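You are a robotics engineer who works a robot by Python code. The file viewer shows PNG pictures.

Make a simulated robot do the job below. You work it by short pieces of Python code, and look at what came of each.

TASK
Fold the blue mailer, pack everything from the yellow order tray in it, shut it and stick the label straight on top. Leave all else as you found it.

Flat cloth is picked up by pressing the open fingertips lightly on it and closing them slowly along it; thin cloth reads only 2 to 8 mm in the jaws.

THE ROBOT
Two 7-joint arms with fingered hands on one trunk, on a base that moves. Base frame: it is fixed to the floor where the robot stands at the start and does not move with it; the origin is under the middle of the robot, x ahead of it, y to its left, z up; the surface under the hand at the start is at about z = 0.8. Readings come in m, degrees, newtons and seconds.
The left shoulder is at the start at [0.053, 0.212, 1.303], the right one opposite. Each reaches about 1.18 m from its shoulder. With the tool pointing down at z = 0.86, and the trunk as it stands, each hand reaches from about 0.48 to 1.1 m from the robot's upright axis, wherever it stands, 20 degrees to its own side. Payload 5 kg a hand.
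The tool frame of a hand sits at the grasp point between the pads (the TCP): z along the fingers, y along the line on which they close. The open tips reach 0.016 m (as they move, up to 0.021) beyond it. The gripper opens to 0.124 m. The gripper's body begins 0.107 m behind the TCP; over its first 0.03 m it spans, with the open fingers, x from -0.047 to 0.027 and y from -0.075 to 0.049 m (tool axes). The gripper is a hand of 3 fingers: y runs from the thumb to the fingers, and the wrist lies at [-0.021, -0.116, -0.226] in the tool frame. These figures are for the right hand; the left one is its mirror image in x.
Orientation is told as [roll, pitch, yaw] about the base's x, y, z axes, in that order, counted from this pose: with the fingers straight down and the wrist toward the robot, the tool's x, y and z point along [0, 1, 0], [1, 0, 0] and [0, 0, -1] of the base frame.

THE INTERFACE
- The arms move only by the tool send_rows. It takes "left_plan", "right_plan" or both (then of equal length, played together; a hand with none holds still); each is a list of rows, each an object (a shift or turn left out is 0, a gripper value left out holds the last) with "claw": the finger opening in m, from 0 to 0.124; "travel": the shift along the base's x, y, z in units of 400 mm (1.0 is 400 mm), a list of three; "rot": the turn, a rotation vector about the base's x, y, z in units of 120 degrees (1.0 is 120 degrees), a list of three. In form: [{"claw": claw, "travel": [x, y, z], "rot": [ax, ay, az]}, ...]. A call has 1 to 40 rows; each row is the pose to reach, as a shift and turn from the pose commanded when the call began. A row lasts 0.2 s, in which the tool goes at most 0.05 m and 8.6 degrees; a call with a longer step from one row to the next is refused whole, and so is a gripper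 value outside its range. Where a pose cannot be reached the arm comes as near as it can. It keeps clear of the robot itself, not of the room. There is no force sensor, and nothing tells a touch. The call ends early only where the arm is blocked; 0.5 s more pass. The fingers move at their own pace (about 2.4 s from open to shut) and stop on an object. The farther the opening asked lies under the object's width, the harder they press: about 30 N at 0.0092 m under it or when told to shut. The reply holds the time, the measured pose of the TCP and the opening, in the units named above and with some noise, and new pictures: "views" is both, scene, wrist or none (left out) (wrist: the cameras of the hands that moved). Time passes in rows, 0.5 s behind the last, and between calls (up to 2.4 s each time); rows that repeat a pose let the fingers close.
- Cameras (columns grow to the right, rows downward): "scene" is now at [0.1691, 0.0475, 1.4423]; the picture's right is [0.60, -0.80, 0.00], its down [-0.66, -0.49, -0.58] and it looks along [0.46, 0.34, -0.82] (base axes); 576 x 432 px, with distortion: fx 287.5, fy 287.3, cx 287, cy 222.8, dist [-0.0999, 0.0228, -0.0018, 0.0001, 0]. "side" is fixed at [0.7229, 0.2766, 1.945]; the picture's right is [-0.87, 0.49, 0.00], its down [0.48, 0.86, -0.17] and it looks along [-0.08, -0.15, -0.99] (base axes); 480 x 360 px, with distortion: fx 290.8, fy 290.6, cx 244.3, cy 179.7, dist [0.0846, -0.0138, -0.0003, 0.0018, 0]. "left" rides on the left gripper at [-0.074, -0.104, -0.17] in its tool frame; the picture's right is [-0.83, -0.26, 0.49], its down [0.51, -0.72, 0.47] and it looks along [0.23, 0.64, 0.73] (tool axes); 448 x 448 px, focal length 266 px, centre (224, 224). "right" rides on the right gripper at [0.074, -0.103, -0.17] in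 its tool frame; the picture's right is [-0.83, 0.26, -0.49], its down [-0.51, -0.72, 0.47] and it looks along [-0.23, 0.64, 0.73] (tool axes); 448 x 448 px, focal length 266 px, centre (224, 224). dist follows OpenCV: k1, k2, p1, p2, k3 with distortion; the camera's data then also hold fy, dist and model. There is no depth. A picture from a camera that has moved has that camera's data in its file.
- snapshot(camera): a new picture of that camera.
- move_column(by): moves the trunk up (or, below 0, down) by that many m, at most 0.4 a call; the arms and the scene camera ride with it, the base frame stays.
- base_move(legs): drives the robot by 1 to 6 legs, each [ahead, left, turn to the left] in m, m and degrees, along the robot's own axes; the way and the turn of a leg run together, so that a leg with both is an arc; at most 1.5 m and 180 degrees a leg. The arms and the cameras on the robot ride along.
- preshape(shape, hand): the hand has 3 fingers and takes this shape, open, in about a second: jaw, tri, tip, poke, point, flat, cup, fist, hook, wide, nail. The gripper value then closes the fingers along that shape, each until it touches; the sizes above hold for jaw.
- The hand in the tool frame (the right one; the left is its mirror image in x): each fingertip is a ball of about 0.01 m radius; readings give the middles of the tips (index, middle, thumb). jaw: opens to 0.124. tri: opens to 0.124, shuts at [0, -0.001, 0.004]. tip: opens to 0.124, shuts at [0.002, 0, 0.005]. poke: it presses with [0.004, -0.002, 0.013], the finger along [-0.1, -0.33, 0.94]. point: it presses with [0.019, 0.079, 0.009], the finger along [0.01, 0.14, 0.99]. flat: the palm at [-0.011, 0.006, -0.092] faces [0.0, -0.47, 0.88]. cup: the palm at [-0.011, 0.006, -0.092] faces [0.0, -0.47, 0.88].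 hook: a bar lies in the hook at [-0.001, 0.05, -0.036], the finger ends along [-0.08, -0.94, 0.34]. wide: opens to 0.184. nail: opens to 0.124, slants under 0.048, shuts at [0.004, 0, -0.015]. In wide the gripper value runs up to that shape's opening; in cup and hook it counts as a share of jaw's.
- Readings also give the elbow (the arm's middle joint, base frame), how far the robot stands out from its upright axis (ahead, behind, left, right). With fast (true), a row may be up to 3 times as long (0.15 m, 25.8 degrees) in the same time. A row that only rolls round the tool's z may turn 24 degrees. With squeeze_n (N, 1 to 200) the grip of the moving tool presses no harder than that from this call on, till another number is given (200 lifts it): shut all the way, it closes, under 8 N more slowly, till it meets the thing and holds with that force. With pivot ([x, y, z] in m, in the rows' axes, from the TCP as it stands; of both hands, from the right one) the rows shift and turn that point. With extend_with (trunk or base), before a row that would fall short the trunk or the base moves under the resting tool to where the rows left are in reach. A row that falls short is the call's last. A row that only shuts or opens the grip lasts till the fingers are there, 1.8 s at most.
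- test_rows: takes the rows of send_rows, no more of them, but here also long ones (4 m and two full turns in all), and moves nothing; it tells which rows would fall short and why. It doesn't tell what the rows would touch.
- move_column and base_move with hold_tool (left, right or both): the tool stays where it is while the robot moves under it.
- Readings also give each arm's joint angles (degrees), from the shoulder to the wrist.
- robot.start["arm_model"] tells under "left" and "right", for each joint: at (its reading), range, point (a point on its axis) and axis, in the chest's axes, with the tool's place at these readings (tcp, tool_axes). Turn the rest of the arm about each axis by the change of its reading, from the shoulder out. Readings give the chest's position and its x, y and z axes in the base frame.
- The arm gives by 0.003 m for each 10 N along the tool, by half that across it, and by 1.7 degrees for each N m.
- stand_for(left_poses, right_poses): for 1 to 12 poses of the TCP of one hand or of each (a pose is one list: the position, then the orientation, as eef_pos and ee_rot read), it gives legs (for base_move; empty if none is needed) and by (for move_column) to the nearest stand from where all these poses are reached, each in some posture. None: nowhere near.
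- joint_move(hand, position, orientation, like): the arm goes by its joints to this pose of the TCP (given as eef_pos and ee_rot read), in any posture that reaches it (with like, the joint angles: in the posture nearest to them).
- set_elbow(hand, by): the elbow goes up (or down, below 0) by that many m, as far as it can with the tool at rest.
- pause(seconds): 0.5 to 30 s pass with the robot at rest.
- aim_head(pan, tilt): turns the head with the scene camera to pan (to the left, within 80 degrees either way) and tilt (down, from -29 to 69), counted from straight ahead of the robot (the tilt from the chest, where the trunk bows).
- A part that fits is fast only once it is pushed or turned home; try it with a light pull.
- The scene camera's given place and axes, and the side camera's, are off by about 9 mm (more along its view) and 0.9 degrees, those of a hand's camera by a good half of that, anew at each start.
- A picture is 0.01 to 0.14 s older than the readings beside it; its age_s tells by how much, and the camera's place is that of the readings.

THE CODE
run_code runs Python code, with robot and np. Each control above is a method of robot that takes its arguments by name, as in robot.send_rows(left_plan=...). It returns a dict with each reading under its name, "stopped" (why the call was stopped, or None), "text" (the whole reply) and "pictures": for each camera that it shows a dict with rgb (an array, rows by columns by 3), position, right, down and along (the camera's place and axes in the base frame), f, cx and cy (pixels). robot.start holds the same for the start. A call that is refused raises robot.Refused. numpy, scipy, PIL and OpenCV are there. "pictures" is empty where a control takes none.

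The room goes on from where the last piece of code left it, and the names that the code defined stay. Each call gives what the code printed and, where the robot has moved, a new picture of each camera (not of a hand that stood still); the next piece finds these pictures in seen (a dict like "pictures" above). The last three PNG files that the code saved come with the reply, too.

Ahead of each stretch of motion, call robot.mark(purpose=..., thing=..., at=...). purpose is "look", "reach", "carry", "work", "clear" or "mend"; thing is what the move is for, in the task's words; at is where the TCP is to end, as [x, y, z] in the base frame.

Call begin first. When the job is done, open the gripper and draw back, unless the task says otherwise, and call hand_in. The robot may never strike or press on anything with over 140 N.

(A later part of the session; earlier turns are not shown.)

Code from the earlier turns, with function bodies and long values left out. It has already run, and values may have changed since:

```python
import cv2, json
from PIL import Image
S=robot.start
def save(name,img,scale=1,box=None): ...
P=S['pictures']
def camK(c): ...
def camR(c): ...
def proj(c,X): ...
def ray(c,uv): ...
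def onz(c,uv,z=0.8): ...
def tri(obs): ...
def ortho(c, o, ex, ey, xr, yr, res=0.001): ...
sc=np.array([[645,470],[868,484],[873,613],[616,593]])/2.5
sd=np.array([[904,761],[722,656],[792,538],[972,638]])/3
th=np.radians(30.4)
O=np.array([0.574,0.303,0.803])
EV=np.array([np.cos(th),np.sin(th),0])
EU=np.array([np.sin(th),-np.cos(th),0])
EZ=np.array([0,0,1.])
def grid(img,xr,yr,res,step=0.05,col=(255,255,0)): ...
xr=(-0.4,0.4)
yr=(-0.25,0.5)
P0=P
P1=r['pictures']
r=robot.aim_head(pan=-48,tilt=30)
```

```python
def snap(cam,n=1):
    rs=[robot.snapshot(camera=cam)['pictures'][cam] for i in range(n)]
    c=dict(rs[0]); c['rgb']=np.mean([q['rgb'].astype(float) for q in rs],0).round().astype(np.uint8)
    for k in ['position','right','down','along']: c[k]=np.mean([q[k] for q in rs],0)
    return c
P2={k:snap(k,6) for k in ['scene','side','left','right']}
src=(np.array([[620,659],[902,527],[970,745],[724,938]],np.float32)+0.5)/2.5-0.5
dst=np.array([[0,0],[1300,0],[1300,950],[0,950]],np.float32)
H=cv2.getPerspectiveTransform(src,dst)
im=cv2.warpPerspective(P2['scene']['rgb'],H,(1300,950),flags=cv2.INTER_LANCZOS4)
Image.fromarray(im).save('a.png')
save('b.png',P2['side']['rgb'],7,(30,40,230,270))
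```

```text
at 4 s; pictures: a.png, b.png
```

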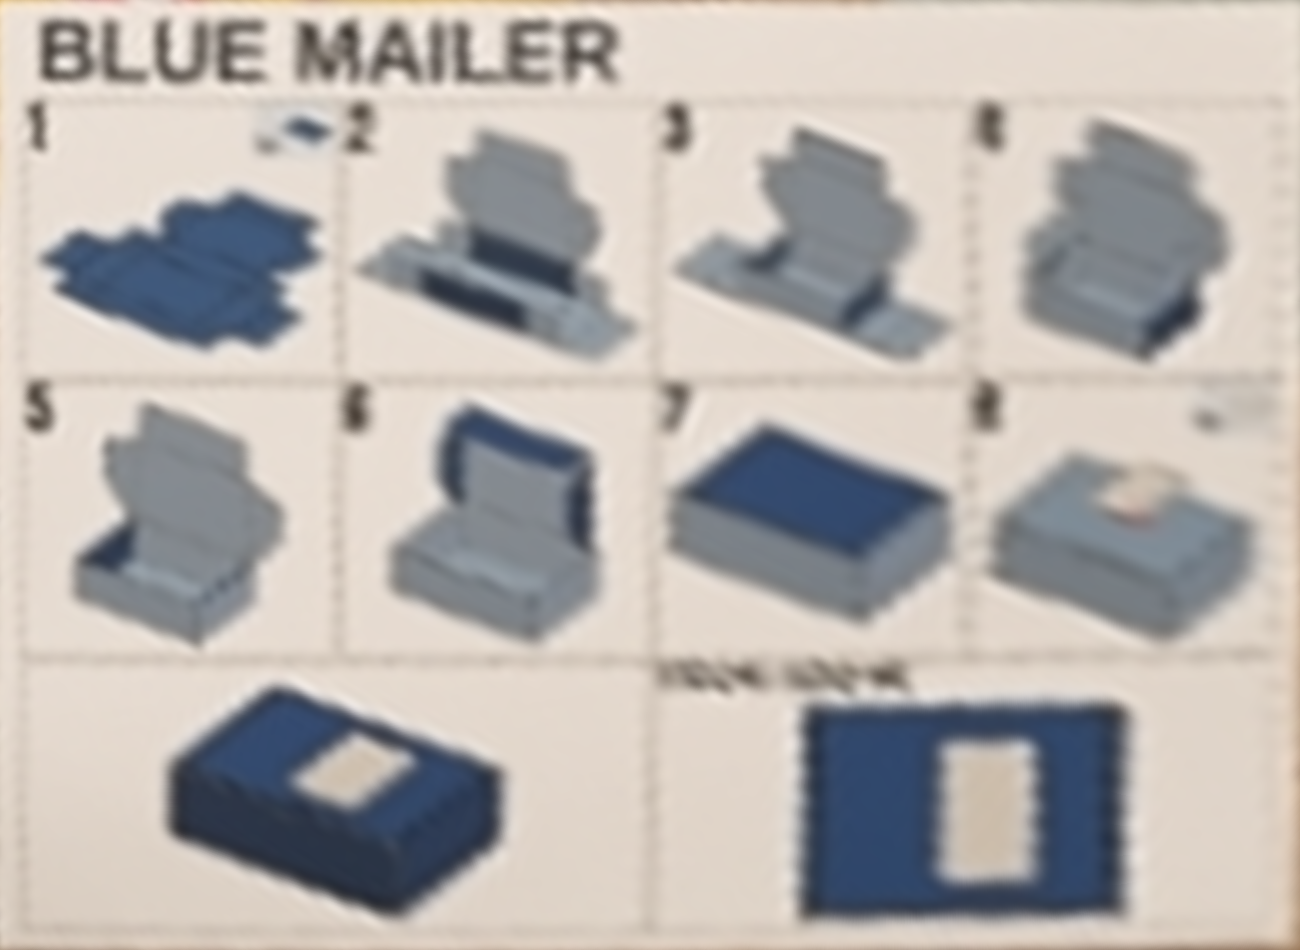

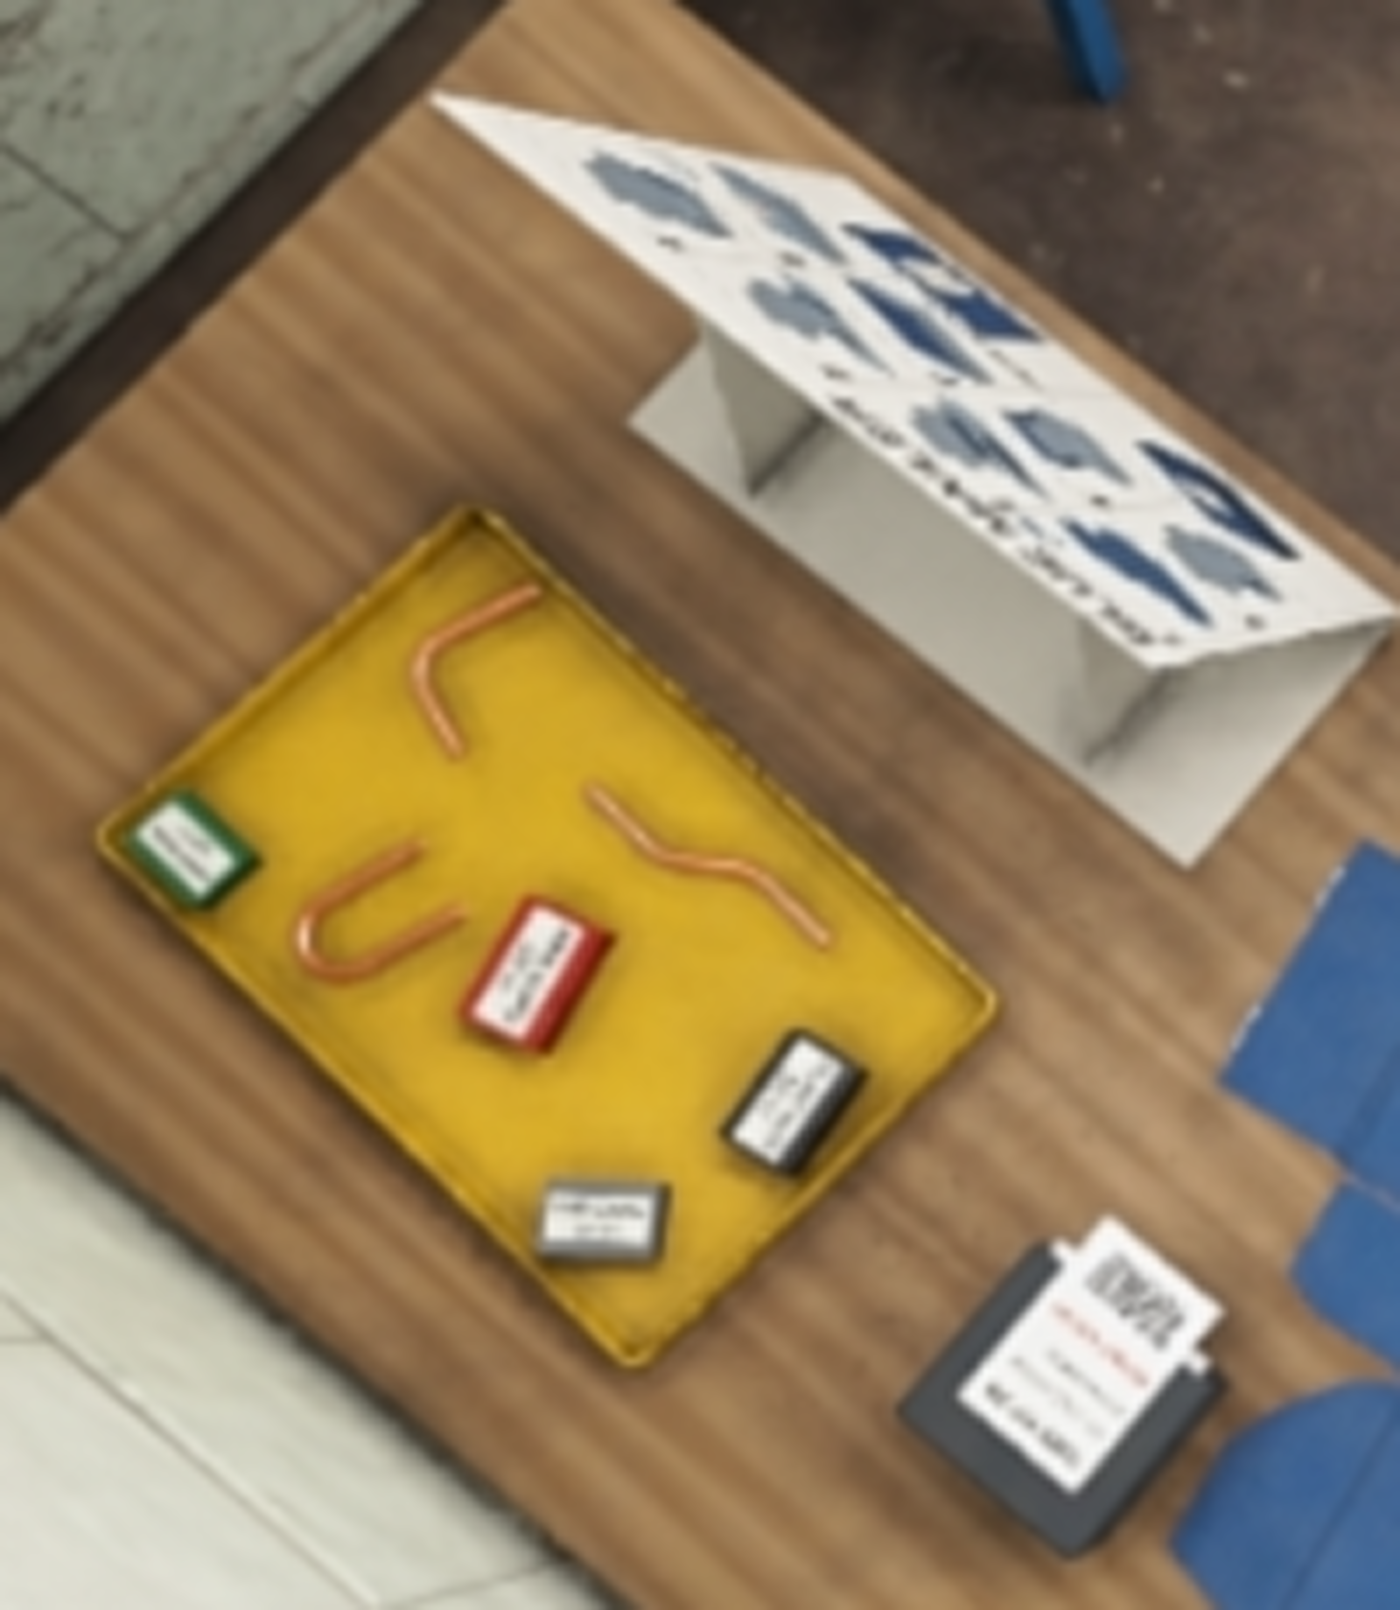

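```python
save('a.png',P2['left']['rgb'],6,(120,150,300,420))
save('b.png',P2['right']['rgb'],3)
save('c.png',P2['left']['rgb'],6,(250,0,448,240))
```

```text
at 4 s; pictures: a.png, b.png, c.png
```

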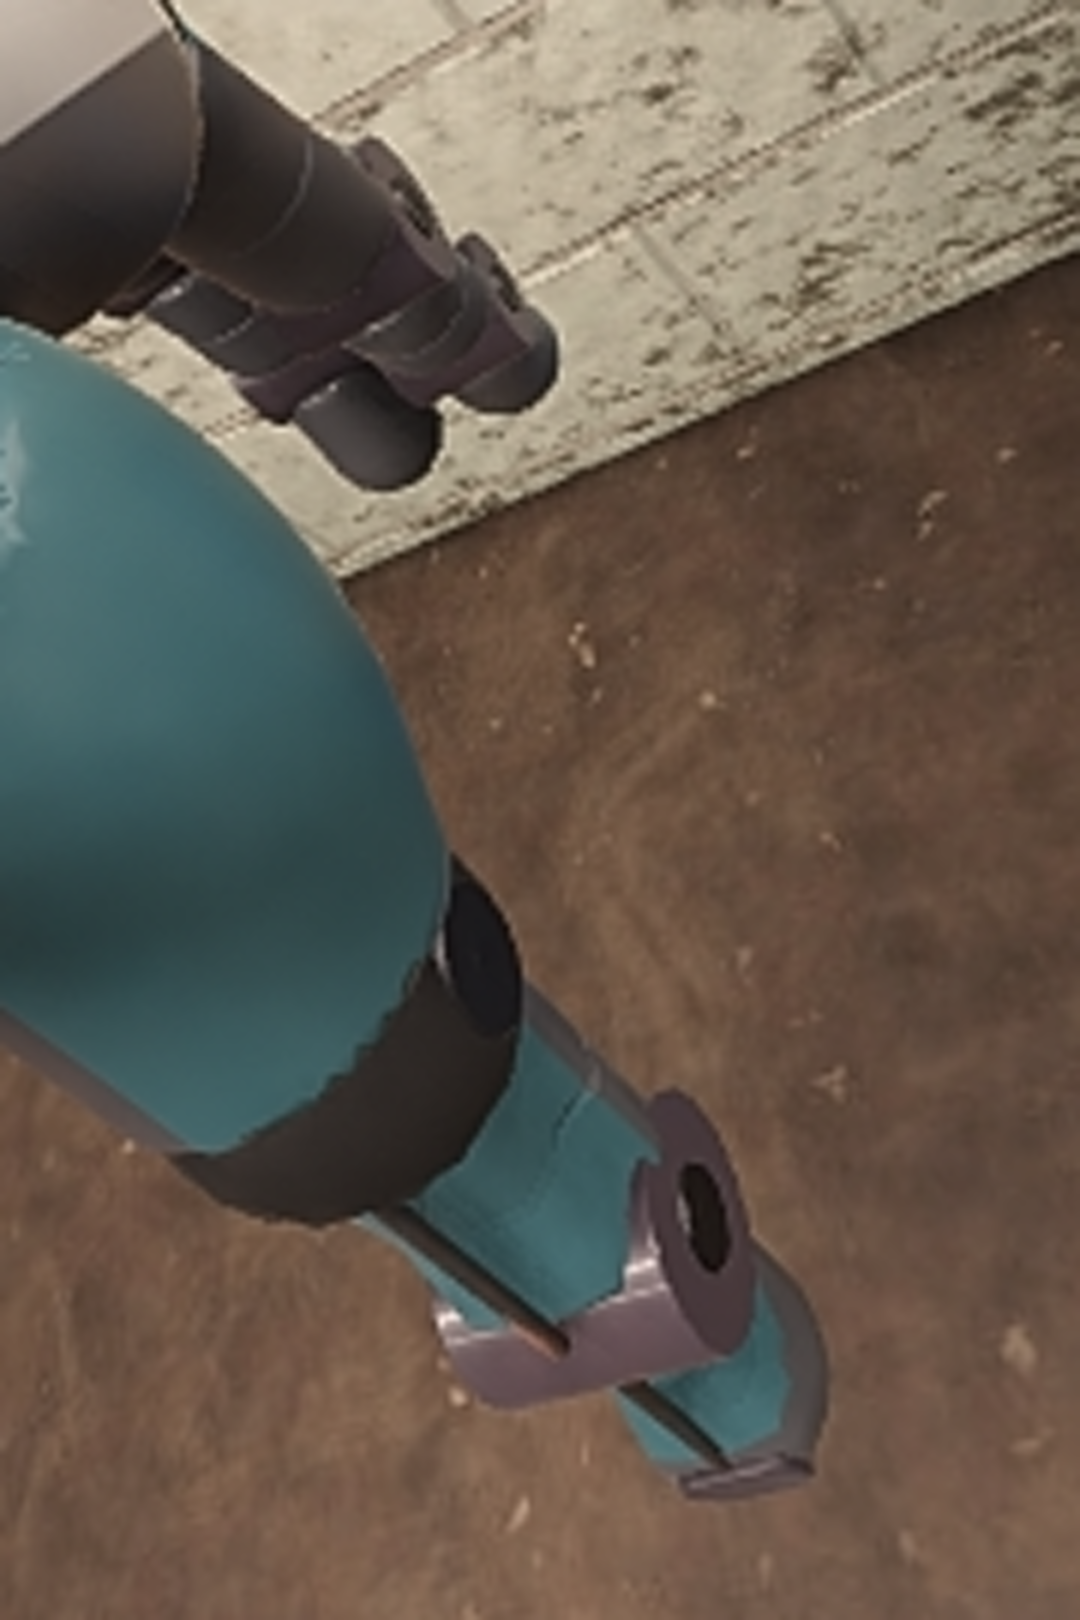

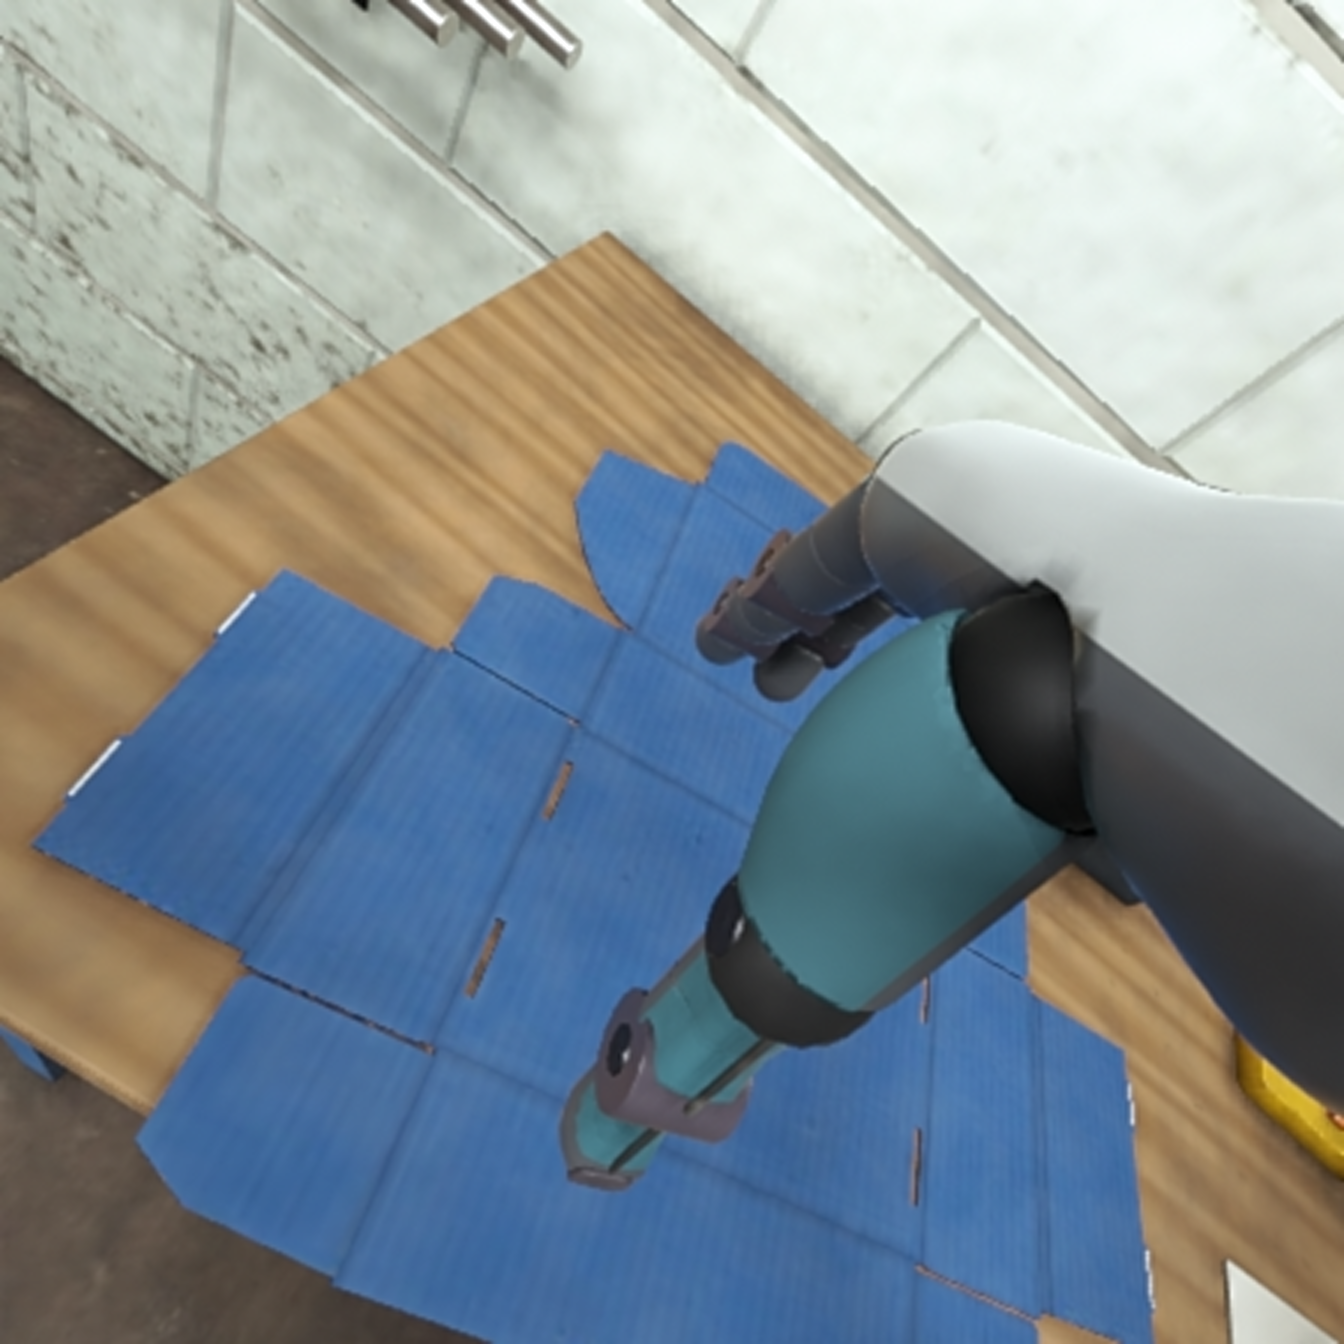

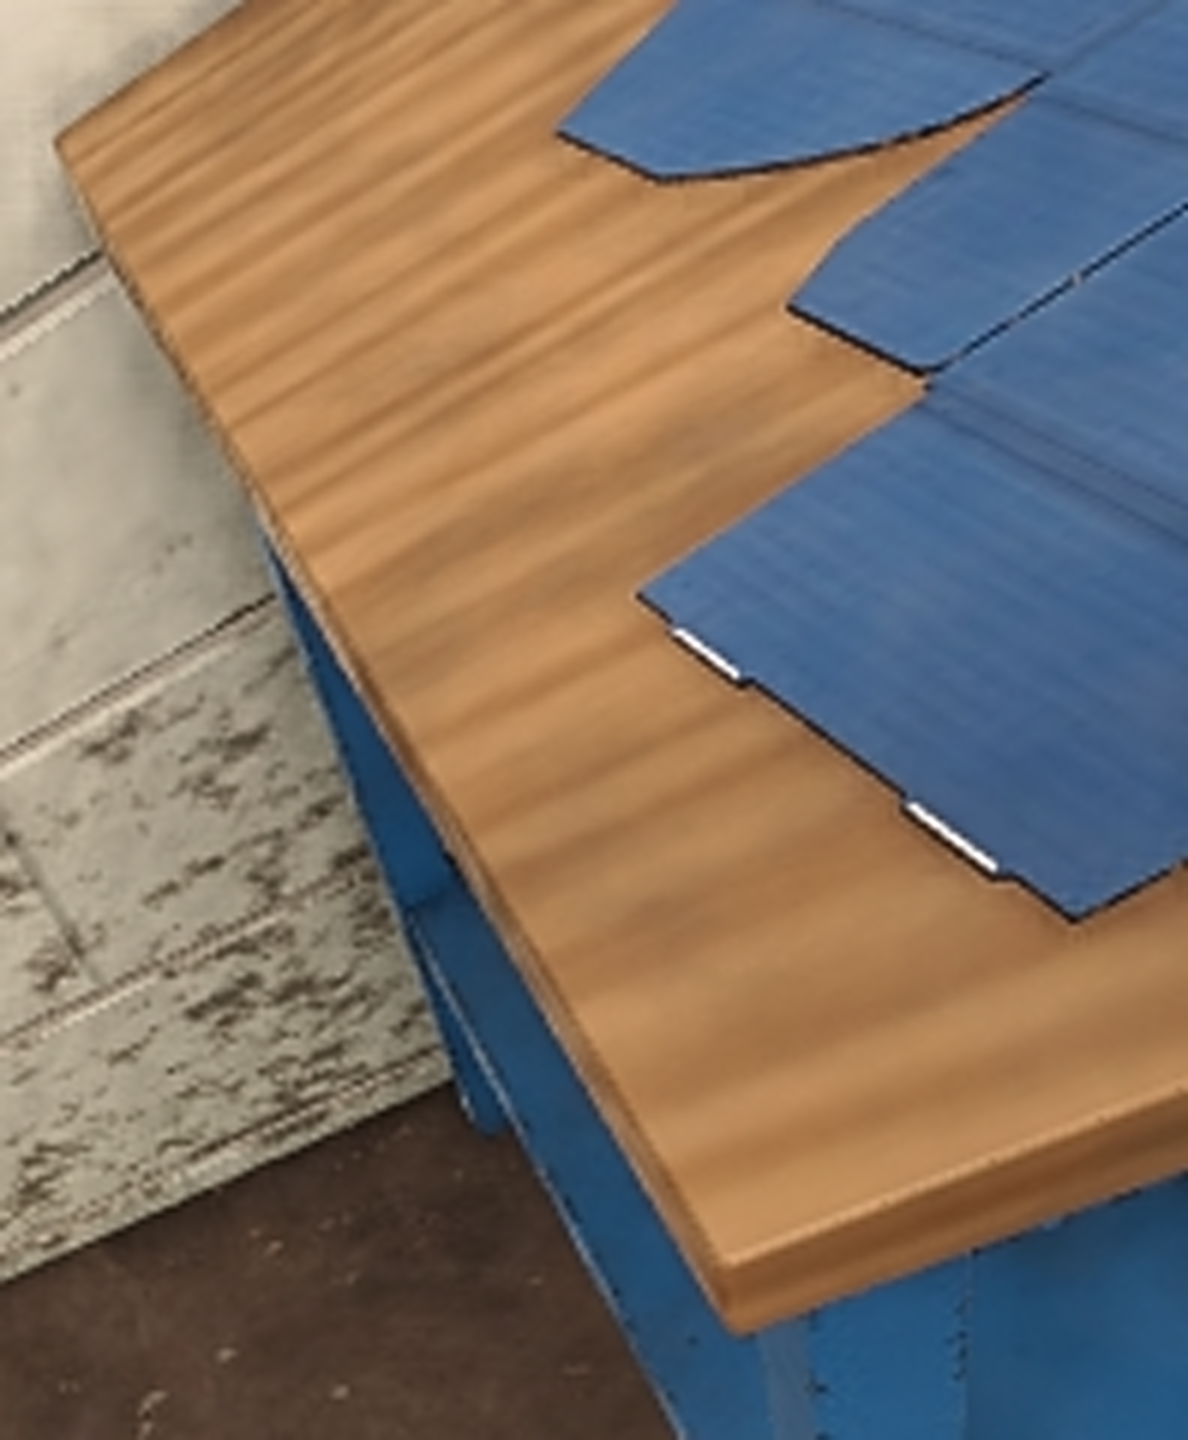

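```python
from scipy.spatial.transform import Rotation as Rot
from scipy.optimize import least_squares
from scipy.ndimage import map_coordinates, gaussian_filter
D0=dict(a=134,b=87,h=81,aw=131.5,ue=214,hs=81.5,rs=7,hi=80,bi0=83,bi1=80,al=123.5,ld=169,at=119,ht=75,df=72,e0=3,e1=7,d0=7,d1=29,d2=88,su=128,sv0=29,sv1=65)
HN=['F','B','eFL','eFR','eBL','eBR','SL','SR','rL','rR','iL','iR','lid','tuck','dL','dR']
def hingeT(p,ax,deg):
    R=Rot.from_rotvec(np.radians(deg)*np.array(ax,float)).as_matrix();T=np.eye(4);T[:3,:3]=R;T[:3,3]=np.array(p)-R@np.array(p);return T
def panelT(D,A):
    g=lambda k:A.get(k,0.)
    T={'base':np.eye(4)}
    T['F']=hingeT([0,-D['b'],0],[-1,0,0],g('F'))
    T['B']=hingeT([0,D['b'],0],[1,0,0],g('B'))
    T['lid']=T['B']@hingeT([0,D['b']+D['h'],0],[1,0,0],g('lid'))
    T['tuck']=T['lid']@hingeT([0,D['b']+D['h']+D['ld'],0],[1,0,0],g('tuck'))
    for s,n in((-1,'L'),(1,'R')):
        ax=[0,-s,0]
        T['eF'+n]=T['F']@hingeT([s*D['aw'],0,0],ax,g('eF'+n))
        T['eB'+n]=T['B']@hingeT([s*D['aw'],0,0],ax,g('eB'+n))
        T['S'+n]=hingeT([s*D['a'],0,0],ax,g('S'+n))
        T['r'+n]=T['S'+n]@hingeT([s*(D['a']+D['hs']),0,0],ax,g('r'+n))
        T['i'+n]=T['r'+n]@hingeT([s*(D['a']+D['hs']+D['rs']),0,0],ax,g('i'+n))
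        T['d'+n]=T['lid']@hingeT([s*D['al'],0,0],ax,g('d'+n))
    return T
def polys(D):
    a,b,h,aw=D['a'],D['b'],D['h'],D['aw'];vl=b+h;vt=vl+D['ld'];ve=vt+D['ht'];al=D['al'];at=D['at']
    Q={'base':[(-a,-b),(a,-b),(a,b),(-a,b)],'F':[(-aw,-b-h),(aw,-b-h),(aw,-b),(-aw,-b)],'B':[(-aw,b),(aw,b),(aw,vl),(-aw,vl)],
       'lid':[(-al,vl),(al,vl),(al,vt),(-al,vt)],'tuck':[(-at,vt),(at,vt),(at,ve-20),(at-6,ve-6),(at-20,ve),(-at+20,ve),(-at+6,ve-6),(-at,ve-20)]}
    u1=a+D['hs'];u2=u1+D['rs'];u3=u2+D['hi'];ue=D['ue'];ud=al+D['df']
    for s,n in((-1,'L'),(1,'R')):
        for t,m in((-1,'F'),(1,'B')):
            Q['e'+m+n]=[(s*aw,t*(b+2.5)),(s*ue,t*(b+2.5)),(s*ue,t*(vl-17)),(s*(ue-21),t*(vl-D['e1'])),(s*aw,t*(vl-D['e0']))]
        Q['S'+n]=[(s*a,-b),(s*u1,-b),(s*u1,b),(s*a,b)]
        Q['r'+n]=[(s*u1,-D['bi0']),(s*u2,-D['bi0']),(s*u2,D['bi0']),(s*u1,D['bi0'])]
        Q['i'+n]=[(s*u2,-D['bi0']),(s*u3,-D['bi1']),(s*u3,D['bi1']),(s*u2,D['bi0'])]
        Q['d'+n]=[(s*al,vl+2),(s*(al+20),vl+8),(s*(al+40),vl+26),(s*(al+58),vl+50),(s*ud,vt-D['d2']),(s*ud,vt-D['d1']),(s*al,vt-D['d0'])]
    return Q
def fitedges(D):
    Q=polys(D);E=[]
    def add(p,i,j,t): E.append((p,np.array(Q[p][i],float),np.array(Q[p][j],float),t))
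    add('base',0,1,'c');add('base',2,3,'c');add('B',2,3,'c');add('lid',2,3,'c');add('lid',1,2,'c');add('lid',3,0,'c')
    add('F',0,1,'o');add('F',1,2,'c');add('F',3,0,'c');add('B',1,2,'c');add('B',3,0,'c')
    add('tuck',1,2,'o');add('tuck',4,5,'o');add('tuck',7,0,'o')
    for s,n in((-1,'L'),(1,'R')):
        for m in 'FB': add('e'+m+n,1,2,'o');add('e'+m+n,3,4,'o')
        add('i'+n,0,1,'o');add('i'+n,2,3,'o');add('d'+n,4,5,'o');add('d'+n,5,6,'o')
        u3=D['a']+D['hs']+D['rs']+D['hi']
        E.append(('i'+n,np.array([s*u3,-26.]),np.array([s*u3,26.]),'o'))
        E.append(('base',np.array([s*D['a'],-26.]),np.array([s*D['a'],26.]),'c'))
        for t in(-1,1): E.append(('base',np.array([s*D['su'],t*D['sv0']]),np.array([s*D['su'],t*D['sv1']]),'s'))
    return E,Q
def poseT(p):
    # p: x,y,z (mid-plane of floor panel), heading deg, optional tilt about u, about v
    t=np.radians(p[3]);R=np.array([[np.sin(t),np.cos(t),0],[-np.cos(t),np.sin(t),0],[0,0,1]])
    if len(p)>4: R=R@Rot.from_euler('xy',p[4:6],degrees=True).as_matrix()
    T=np.eye(4);T[:3,:3]=R*0.001;T[:3,3]=p[:3];return T
def corr(c,x):
    c=dict(c);R=camR(c)
    u,s_,vt=np.linalg.svd(R);R=u@vt
    c['position']=np.array(c['position'])+np.array(x[:3])@R*0.001
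    R2=Rot.from_rotvec(np.radians(x[3:6])).as_matrix()@R
    c['right'],c['down'],c['along']=R2;return c
TH=2.5
def overlay(c,pose,A,D=None,scale=2.5,box=None,col=(255,255,0),extra=None):
    D=D or DD
    img=c['rgb'];x0=y0=0
    if box: img=img[box[1]:box[3],box[0]:box[2]];x0,y0=box[:2]
    im=np.ascontiguousarray(cv2.resize(img,None,fx=scale,fy=scale,interpolation=cv2.INTER_CUBIC))
    tp=lambda X:((proj(c,X)-[x0,y0]+0.5)*scale-0.5)
    if pose is not None:
      T=panelT(D,A);W=poseT(pose)
      for k,q in polys(D).items():
        q=np.array(q+[q[0]],float);q=np.concatenate([np.linspace(q[i],q[i+1],5) for i in range(len(q)-1)])
        X=(W@T[k]@np.c_[q,np.zeros(len(q)),np.ones(len(q))].T).T[:,:3]
        uv=tp(X)
        if np.abs(uv).max()<6000: cv2.polylines(im,[(uv*16).astype(np.int32)],False,col,1,cv2.LINE_AA,4)
    for X,rad in (extra or []):
        uv=tp(X)[0];d=(np.array(X)-c['position'])@c['along']
        if np.abs(uv).max()<6000: cv2.circle(im,tuple((uv*16).astype(int)),int(16*scale*c['f']*rad/d),(255,0,0),1,cv2.LINE_AA,4)
    return im
VIEWS=[('scene',P0['scene']),('scene',P1['scene']),('scene',P2['scene']),('side',P0['side']),('side',P2['side']),('left',P0['left']),('left',P2['left']),('right',P0['right']),('right',P2['right'])]
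CN=['scene','side','left','right'];DN=list(D0)
def unpack(x):
    C={k:x[6*i:6*i+6] for i,k in enumerate(CN)};pose=x[24:28];A=dict(zip(HN,x[28:44]));D=dict(zip(DN,x[44:44+len(DN)]));return C,pose,A,D
def samples(D,A,pose):
    E,Q=fitedges(D);T=panelT(D,A);W=poseT(pose);X=[];N=[];Z=[];ty=[]
    for (p,p0,p1,t),n in zip(E,NS):
        s=np.linspace(0.12,0.88,n)[:,None];q=p0+(p1-p0)*s
        d=(p1-p0)/np.linalg.norm(p1-p0);nn=np.array([d[1],-d[0]])
        if nn@(p0-np.mean(Q[p],0))<0: nn=-nn
        M=W@T[p];X.append((M@np.c_[q,np.zeros(n),np.ones(n)].T).T[:,:3]);N+= [M[:3,:3]@np.r_[nn,0]*1000]*n;Z+=[M[:3,2]*1000]*n;ty+=[t]*n
    return np.concatenate(X),np.array(N),np.array(Z),np.array(ty)
NS=[max(3,int(np.linalg.norm(e[2]-e[1])/10)) for e in fitedges(D0)[0]]
def surf(c,X,N,Z,ty):
    facing=(np.einsum('ij,ij->i',c['position']-X,N)>0)&(ty=='o')
    return X+Z*np.where(ty=='s',0,np.where(facing,-1,1))[:,None]*TH/2000
def measure(c,X,N,Z,ty,rng):
    Y=surf(c,X,N,Z,ty);uv=proj(c,Y);Tn=np.cross(Z,N)
    t2=proj(c,Y+Tn*0.001)-uv;t2/=np.linalg.norm(t2,axis=1,keepdims=True)+1e-9;n2=np.c_[t2[:,1],-t2[:,0]]
    dn=proj(c,Y+N*0.001)-uv;sg=np.einsum('ij,ij->i',dn,n2);n2*=np.sign(sg)[:,None];ppm=np.abs(sg)
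    im=c['rgb'].astype(float);wood=(im[...,0]-im[...,2])/(im[...,0]+im[...,2]+20);lum=np.log(im.mean(2)+5)
    Hh,Ww=lum.shape;out=[]
    for i in range(len(X)):
        if not(5<uv[i,0]<Ww-5 and 5<uv[i,1]<Hh-5):continue
        R=max(rng*ppm[i],1.2)+2;s=np.arange(-R,R+.01,0.25);tt=np.arange(-2,2.1,1)
        G=uv[i]+s[:,None,None]*n2[i]+tt[None,:,None]*t2[i]
        w=map_coordinates(wood,[G[...,1],G[...,0]],order=3,prefilter=False,mode='nearest').mean(1)
        if ty[i]=='o':
            g=np.gradient(w);k=np.argmax(g[8:-8])+8
            if not(w[k-8]<-0.15 and w[min(k+8,len(w)-1)]>0.08):continue
        elif ty[i]=='s':
            g=w;k=np.argmax(g[8:-8])+8
            if not(w[k]-max(w[0],w[-1])>0.15 and w[0]<-0.15 and w[-1]<-0.1):continue
        else:
            l=map_coordinates(lum,[G[...,1],G[...,0]],order=3,prefilter=False,mode='nearest').mean(1)
            g=np.zeros(len(l));g[8:-8]=(l[:-16]+l[16:])/2-l[8:-8];k=np.argmax(g)
            if g[k]<0.025 or w.max()>-0.2:continue
        if k<=8 or k>=len(s)-9:continue
        dd=0.5*(g[k-1]-g[k+1])/(g[k-1]-2*g[k]+g[k+1]-1e-12)
        out.append((i,*(uv[i]+(s[k]+0.25*dd)*n2[i]),*n2[i]))
    return np.array(out)
x0=np.r_[np.zeros(24),0.573,0.301,0.802,30.4,np.zeros(16),[D0[k] for k in DN]]
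sig=np.r_[[5,5,8,.55,.55,.55]*2,[3,3,4,.3,.3,.3]*2,1,1,0.01,10,np.ones(16)*8,np.ones(len(DN))*3]
x=x0.copy()
def resid(x,M):
    C,pose,A,D=unpack(x);X,N,Z,ty=samples(D,A,pose);r=[]
    for (k,c),m in zip(VIEWS,M):
        if len(m)==0: continue
        cc=corr(c,C[k]);i=m[:,0].astype(int);uv=proj(cc,surf(cc,X[i],N[i],Z[i],ty[i]))
        e=np.einsum('ij,ij->i',uv-m[:,1:3],m[:,3:5])/0.5
        r.append(np.sign(e)*np.sqrt(np.log1p(e*e)))
    return np.r_[np.concatenate(r),(x-x0)/sig]
for rng in [16,12,8,5,3,3]:
    C,pose,A,D=unpack(x);sm=samples(D,A,pose)
    M=[measure(corr(c,C[k]),*sm,rng) for k,c in VIEWS]
    o=least_squares(resid,x,args=(M,),x_scale=sig,max_nfev=15);x=o.x
    print(rng,[len(m) for m in M],np.sqrt(np.mean(o.fun**2)))
C,pose,A,DD=unpack(x)
np.set_printoptions(precision=4,suppress=True,linewidth=150)
print(C,pose);print({k:round(v,1) for k,v in A.items()});print({k:round(v,1) for k,v in DD.items()})
print(np.sqrt(np.diag(np.linalg.inv(o.jac.T@o.jac)))[:44])
Image.fromarray(overlay(corr(P2['right'],C['right']),pose,A)).save('a.png')
Image.fromarray(overlay(corr(P0['left'],C['left']),pose,A)).save('b.png')
```

```text
16 [314, 129, 143, 330, 334, 190, 49, 163, 190] 0.39643234870611244
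12 [320, 125, 145, 333, 339, 243, 44, 173, 198] 0.3761525265152903
8 [320, 126, 147, 331, 341, 244, 44, 173, 198] 0.3529221565586267
5 [320, 132, 147, 328, 339, 244, 45, 173, 200] 0.352559926350953
3 [320, 131, 151, 329, 336, 244, 45, 173, 201] 0.35186465774104914
3 [320, 131, 151, 328, 336, 244, 45, 173, 201] 0.35193557401252934
{'scene': array([ 4.6401,  8.617 ,  6.5335, -0.5267, -0.4237, -0.3988]), 'side': array([-3.6942,  9.3345, 10.5447, -0.195 ,  0.2763,  0.1276]), 'left': array([ 7.1282, -0.5981,  4.801 ,  0.4981,  0.1583, -0.1047]), 'right': array([-2.1792,  1.0075, -0.4616, -0.4253, -0.1643,  0.048 ])} [ 0.5822  0.2973  0.7975 30.8889]
{'F': np.float64(1.4), 'B': np.float64(-0.3), 'eFL': np.float64(-1.1), 'eFR': np.float64(-1.5), 'eBL': np.float64(0.7), 'eBR': np.float64(-0.5), 'SL': np.float64(0.8), 'SR': np.float64(0.3), 'rL': np.float64(-0.2), 'rR': np.float64(-0.5), 'iL': np.float64(-0.3), 'iR': np.float64(-0.5), 'lid': np.float64(0.3), 'tuck': np.float64(-0.1), 'dL': np.float64(1.3), 'dR': np.float64(-0.3)}
{'a': np.float64(134.1), 'b': np.float64(87.0), 'h': np.float64(81.5), 'aw': np.float64(130.7), 'ue': np.float64(213.4), 'hs': np.float64(81.1), 'rs': np.float64(6.6), 'hi': np.float64(79.6), 'bi0': np.float64(83.9), 'bi1': np.float64(80.8), 'al': np.float64(122.8), 'ld': np.float64(170.7), 'at': np.float64(117.8), 'ht': np.float64(75.6), 'df': np.float64(72.0), 'e0': np.float64(1.6), 'e1': np.float64(6.4), 'd0': np.float64(6.1), 'd1': np.float64(32.7), 'd2': np.float64(88.0), 'su': np.float64(127.7), 'sv0': np.float64(29.0), 'sv1': np.float64(65.0)}
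[0.6073 1.1302 0.691  0.0567 0.0754 0.0594 3.5348 3.4074 2.1345 0.1706 0.1665 0.104  1.0428 0.7948 1.92   0.0823 0.0598 0.0723 0.7265 1.006  1.7361
 0.0593 0.0695 0.0755 0.002  0.0008 0.0021 0.088  0.3726 0.1856 0.9251 0.5613 0.3107 0.2429 0.5769 0.5928 5.8788 5.8769 5.4411 5.445  0.244  0.3551
 0.4245 0.394 ]
at 4 s; pictures: a.png, b.png
```

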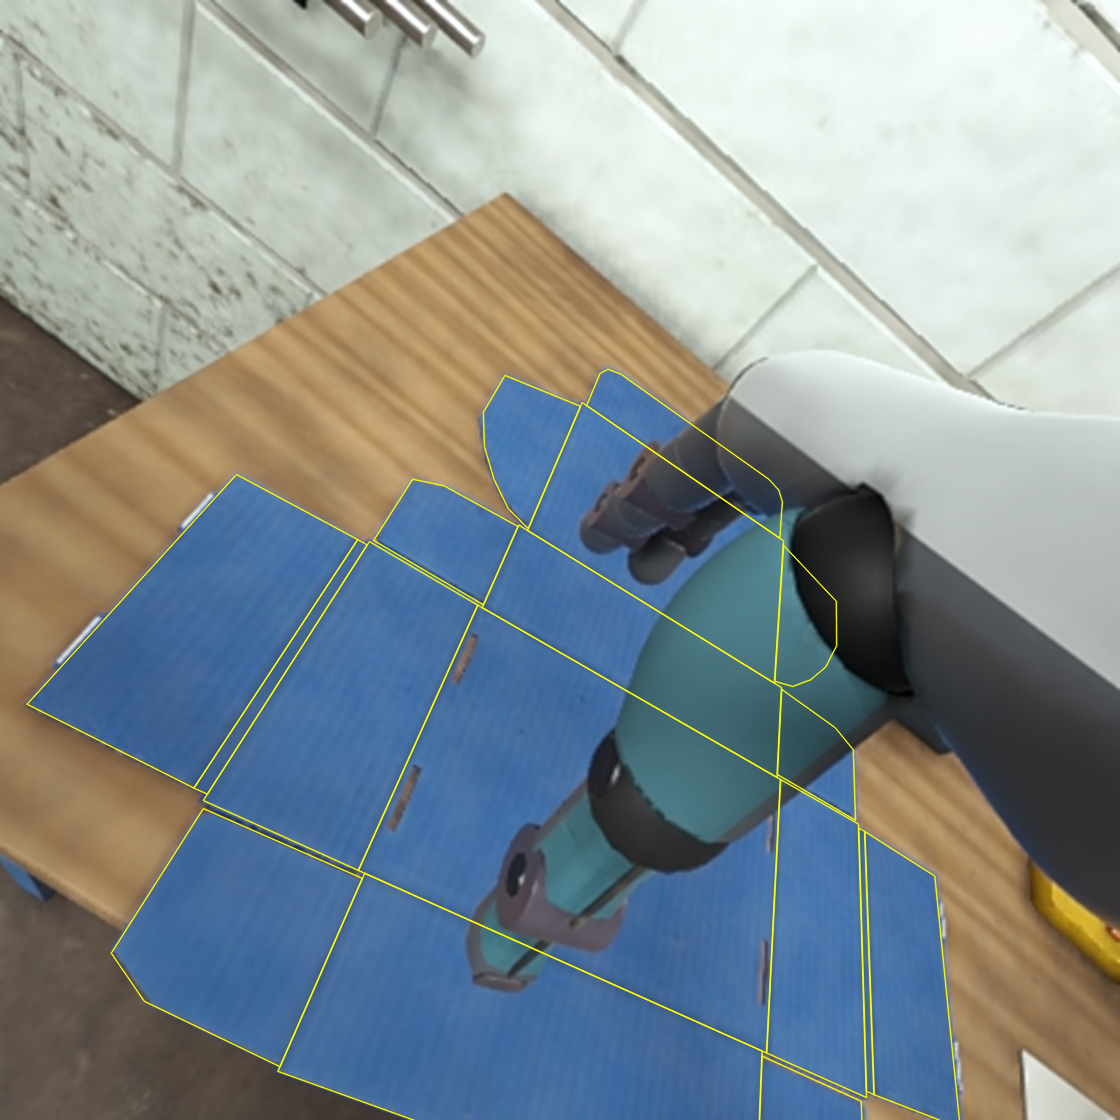

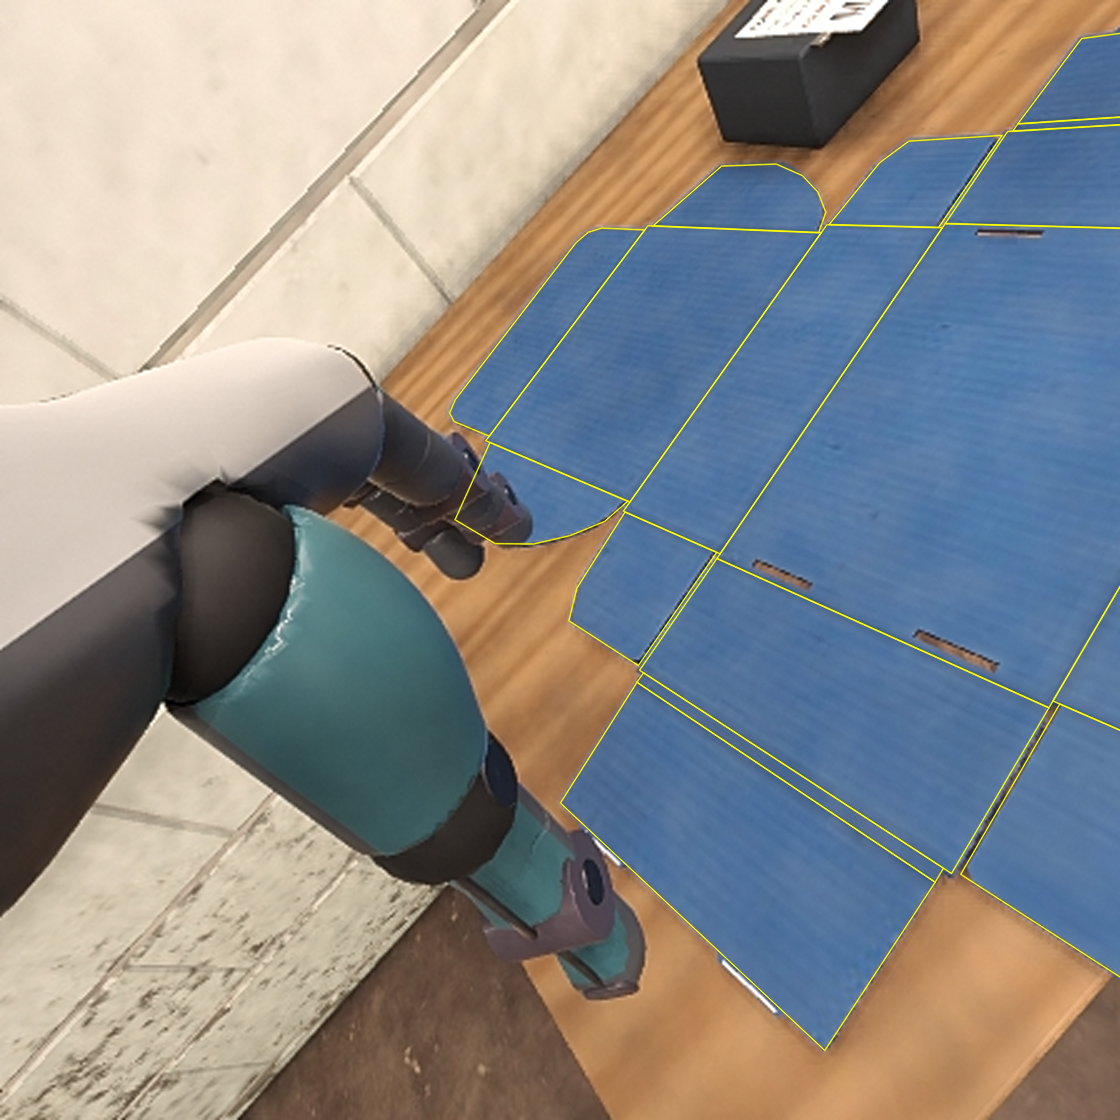

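```python
CAL={k:np.array(v) for k,v in C.items()}
def cal(k,c): return corr(c,CAL[k])
POSE0=np.array(pose)
def setframe(p):
    global O,EU,EV,RB
    t=np.radians(p[3]);O=np.array([p[0],p[1],ZT]);EV=np.array([np.cos(t),np.sin(t),0]);EU=np.array([np.sin(t),-np.cos(t),0]);RB=np.array([EU,EV,EZ]).T
ZT=0.798
setframe(POSE0)
def W(p): return O+np.array(p,float)@RB.T*0.001
def Bx(X): return (np.array(X,float)-O)@RB*1000
R0=np.array([[0,1,0],[1,0,0],[0,0,-1.]]).T
def rpy2R(e): return Rot.from_euler('xyz',e,degrees=True).as_matrix()@R0
def R2rpy(R): return Rot.from_matrix(R@R0.T).as_euler('xyz',degrees=True)
def tips(r,h): return np.array(r[h+'_eef_pos'])+np.array(r[h+'_fingertips'])@rpy2R(r[h+'_ee_rot']).T
np.set_printoptions(precision=1,suppress=True,linewidth=150)
cs=cal('side',P2['side']);cc=cal('scene',P2['scene'])
z7=lambda p:(np.array(p)+0.5)/7-0.5+[30,40]
z25=lambda p:(np.array(p)+0.5)/2.5-0.5
for n,a,b in [('card TL',(1152,664),(620,659)),('card TR',(430,95),(902,527)),('card BR',(850,175),(970,745)),('card BL',(1400,615),(724,938)),('card foot',(1187,868),(617,822)),
   ('disp top FL',(1225,1380),(362,762)),('disp top BL',(1072,1555),(348,707)),('disp top BR',(900,1410),(440,675)),('label FL',(1222,1308),(394,768)),('label FR',(1108,1215),(457,737)),('label BL',(1074,1494),(368,708)),('label BR',(958,1394),(425,685)),
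   ('tray BL',(635,1365),(505,641)),('tray FL',(998,1003),(580,745))]:
    X,e=tri([(cs,z7(a)),(cc,z25(b))]);print(n,Bx(X),np.round(e,1))
print('table',Bx(onz(cal('side',P0['side']),(np.array([[338,90],[1172,735],[932,1078],[0,432],[0,508],[628,1055]])+.5)/3-.5,ZT)))
print(Bx(onz(cal('right',P2['right']),(np.array([[0,1022],[148,1112],[608,232],[0,583]])+.5)/3-.5,ZT)))
print(Bx(onz(cal('left',P2['left']),(np.array([[728,1262],[1188,1085],[55,143]])+.5)/6-.5+[250,0],ZT)))
print('robot',Bx([0,0,ZT]),'L',Bx(r['left_eef_pos']),'R',Bx(r['right_eef_pos']))
ex=[(t,0.01) for h in('left','right') for t in tips(S,h)]
Image.fromarray(overlay(cal('scene',P0['scene']),None,{},scale=4,box=(90,50,430,260),extra=ex)).save('a.png')
Image.fromarray(np.hstack([overlay(cal(k,P0[k]),None,{},scale=3.5,box=(150,150,300,420),extra=[(t,0.01) for t in tips(S,k)]) for k in('left','right')])).save('b.png')
Image.fromarray(overlay(cal('side',P0['side']),None,{},scale=5,box=(200,90,440,300),extra=ex)).save('c.png')
```

```text
card TL [375.3 -56.6 262.2] [0. 0.]
card TR [ 795.2 -120.3  262.4] [0.6 0.5]
card BR [ 768.7 -274.7    3.5] [0.6 0.7]
card BL [ 351.9 -206.6    0.3] [0.  0.1]
card foot [380.8 -15.9  -1.4] [0.1 0.1]
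disp top FL [201.1 212.1  75.3] [1.  1.4]
disp top BL [228.3 322.4  72.6] [0.4 0.5]
disp top BR [346.8 306.7  62. ] [1.1 1.3]
label FL [223.3 182.3  69.3] [0.7 0.9]
label FR [299.6 170.8  72. ] [0.5 0.6]
label BL [243.3 296.2  76.5] [0.6 0.7]
label BR [318.7 284.   76.3] [0.1 0.1]
tray BL [487.6 364.1  17.7] [0. 0.]
tray FL [426.9 104.3  11.7] [0.4 0.5]
table [[ 993.1 -327.     0. ]
 [-400.8 -106.7    0. ]
 [-322.3  385.3    0. ]
 [1085.6  301.5    0. ]
 [1024.2  381.9    0. ]
 [  -5.7  543.3    0. ]]
[[-271.3 -134.     0. ]
 [-214.8 -142.1    0. ]
 [-290.7  572.7    0. ]
 [-380.6    4.8    0. ]]
[[-399.  -112.7    0. ]
 [-313.8 -126.3    0. ]
 [-295.1  567.9    0. ]]
robot [ -43.8 -652.2    0. ] L [-562.7 -191.1  173.7] R [-131.5  -56.5  194.3]
at 4 s; pictures: a.png, b.png, c.png
```

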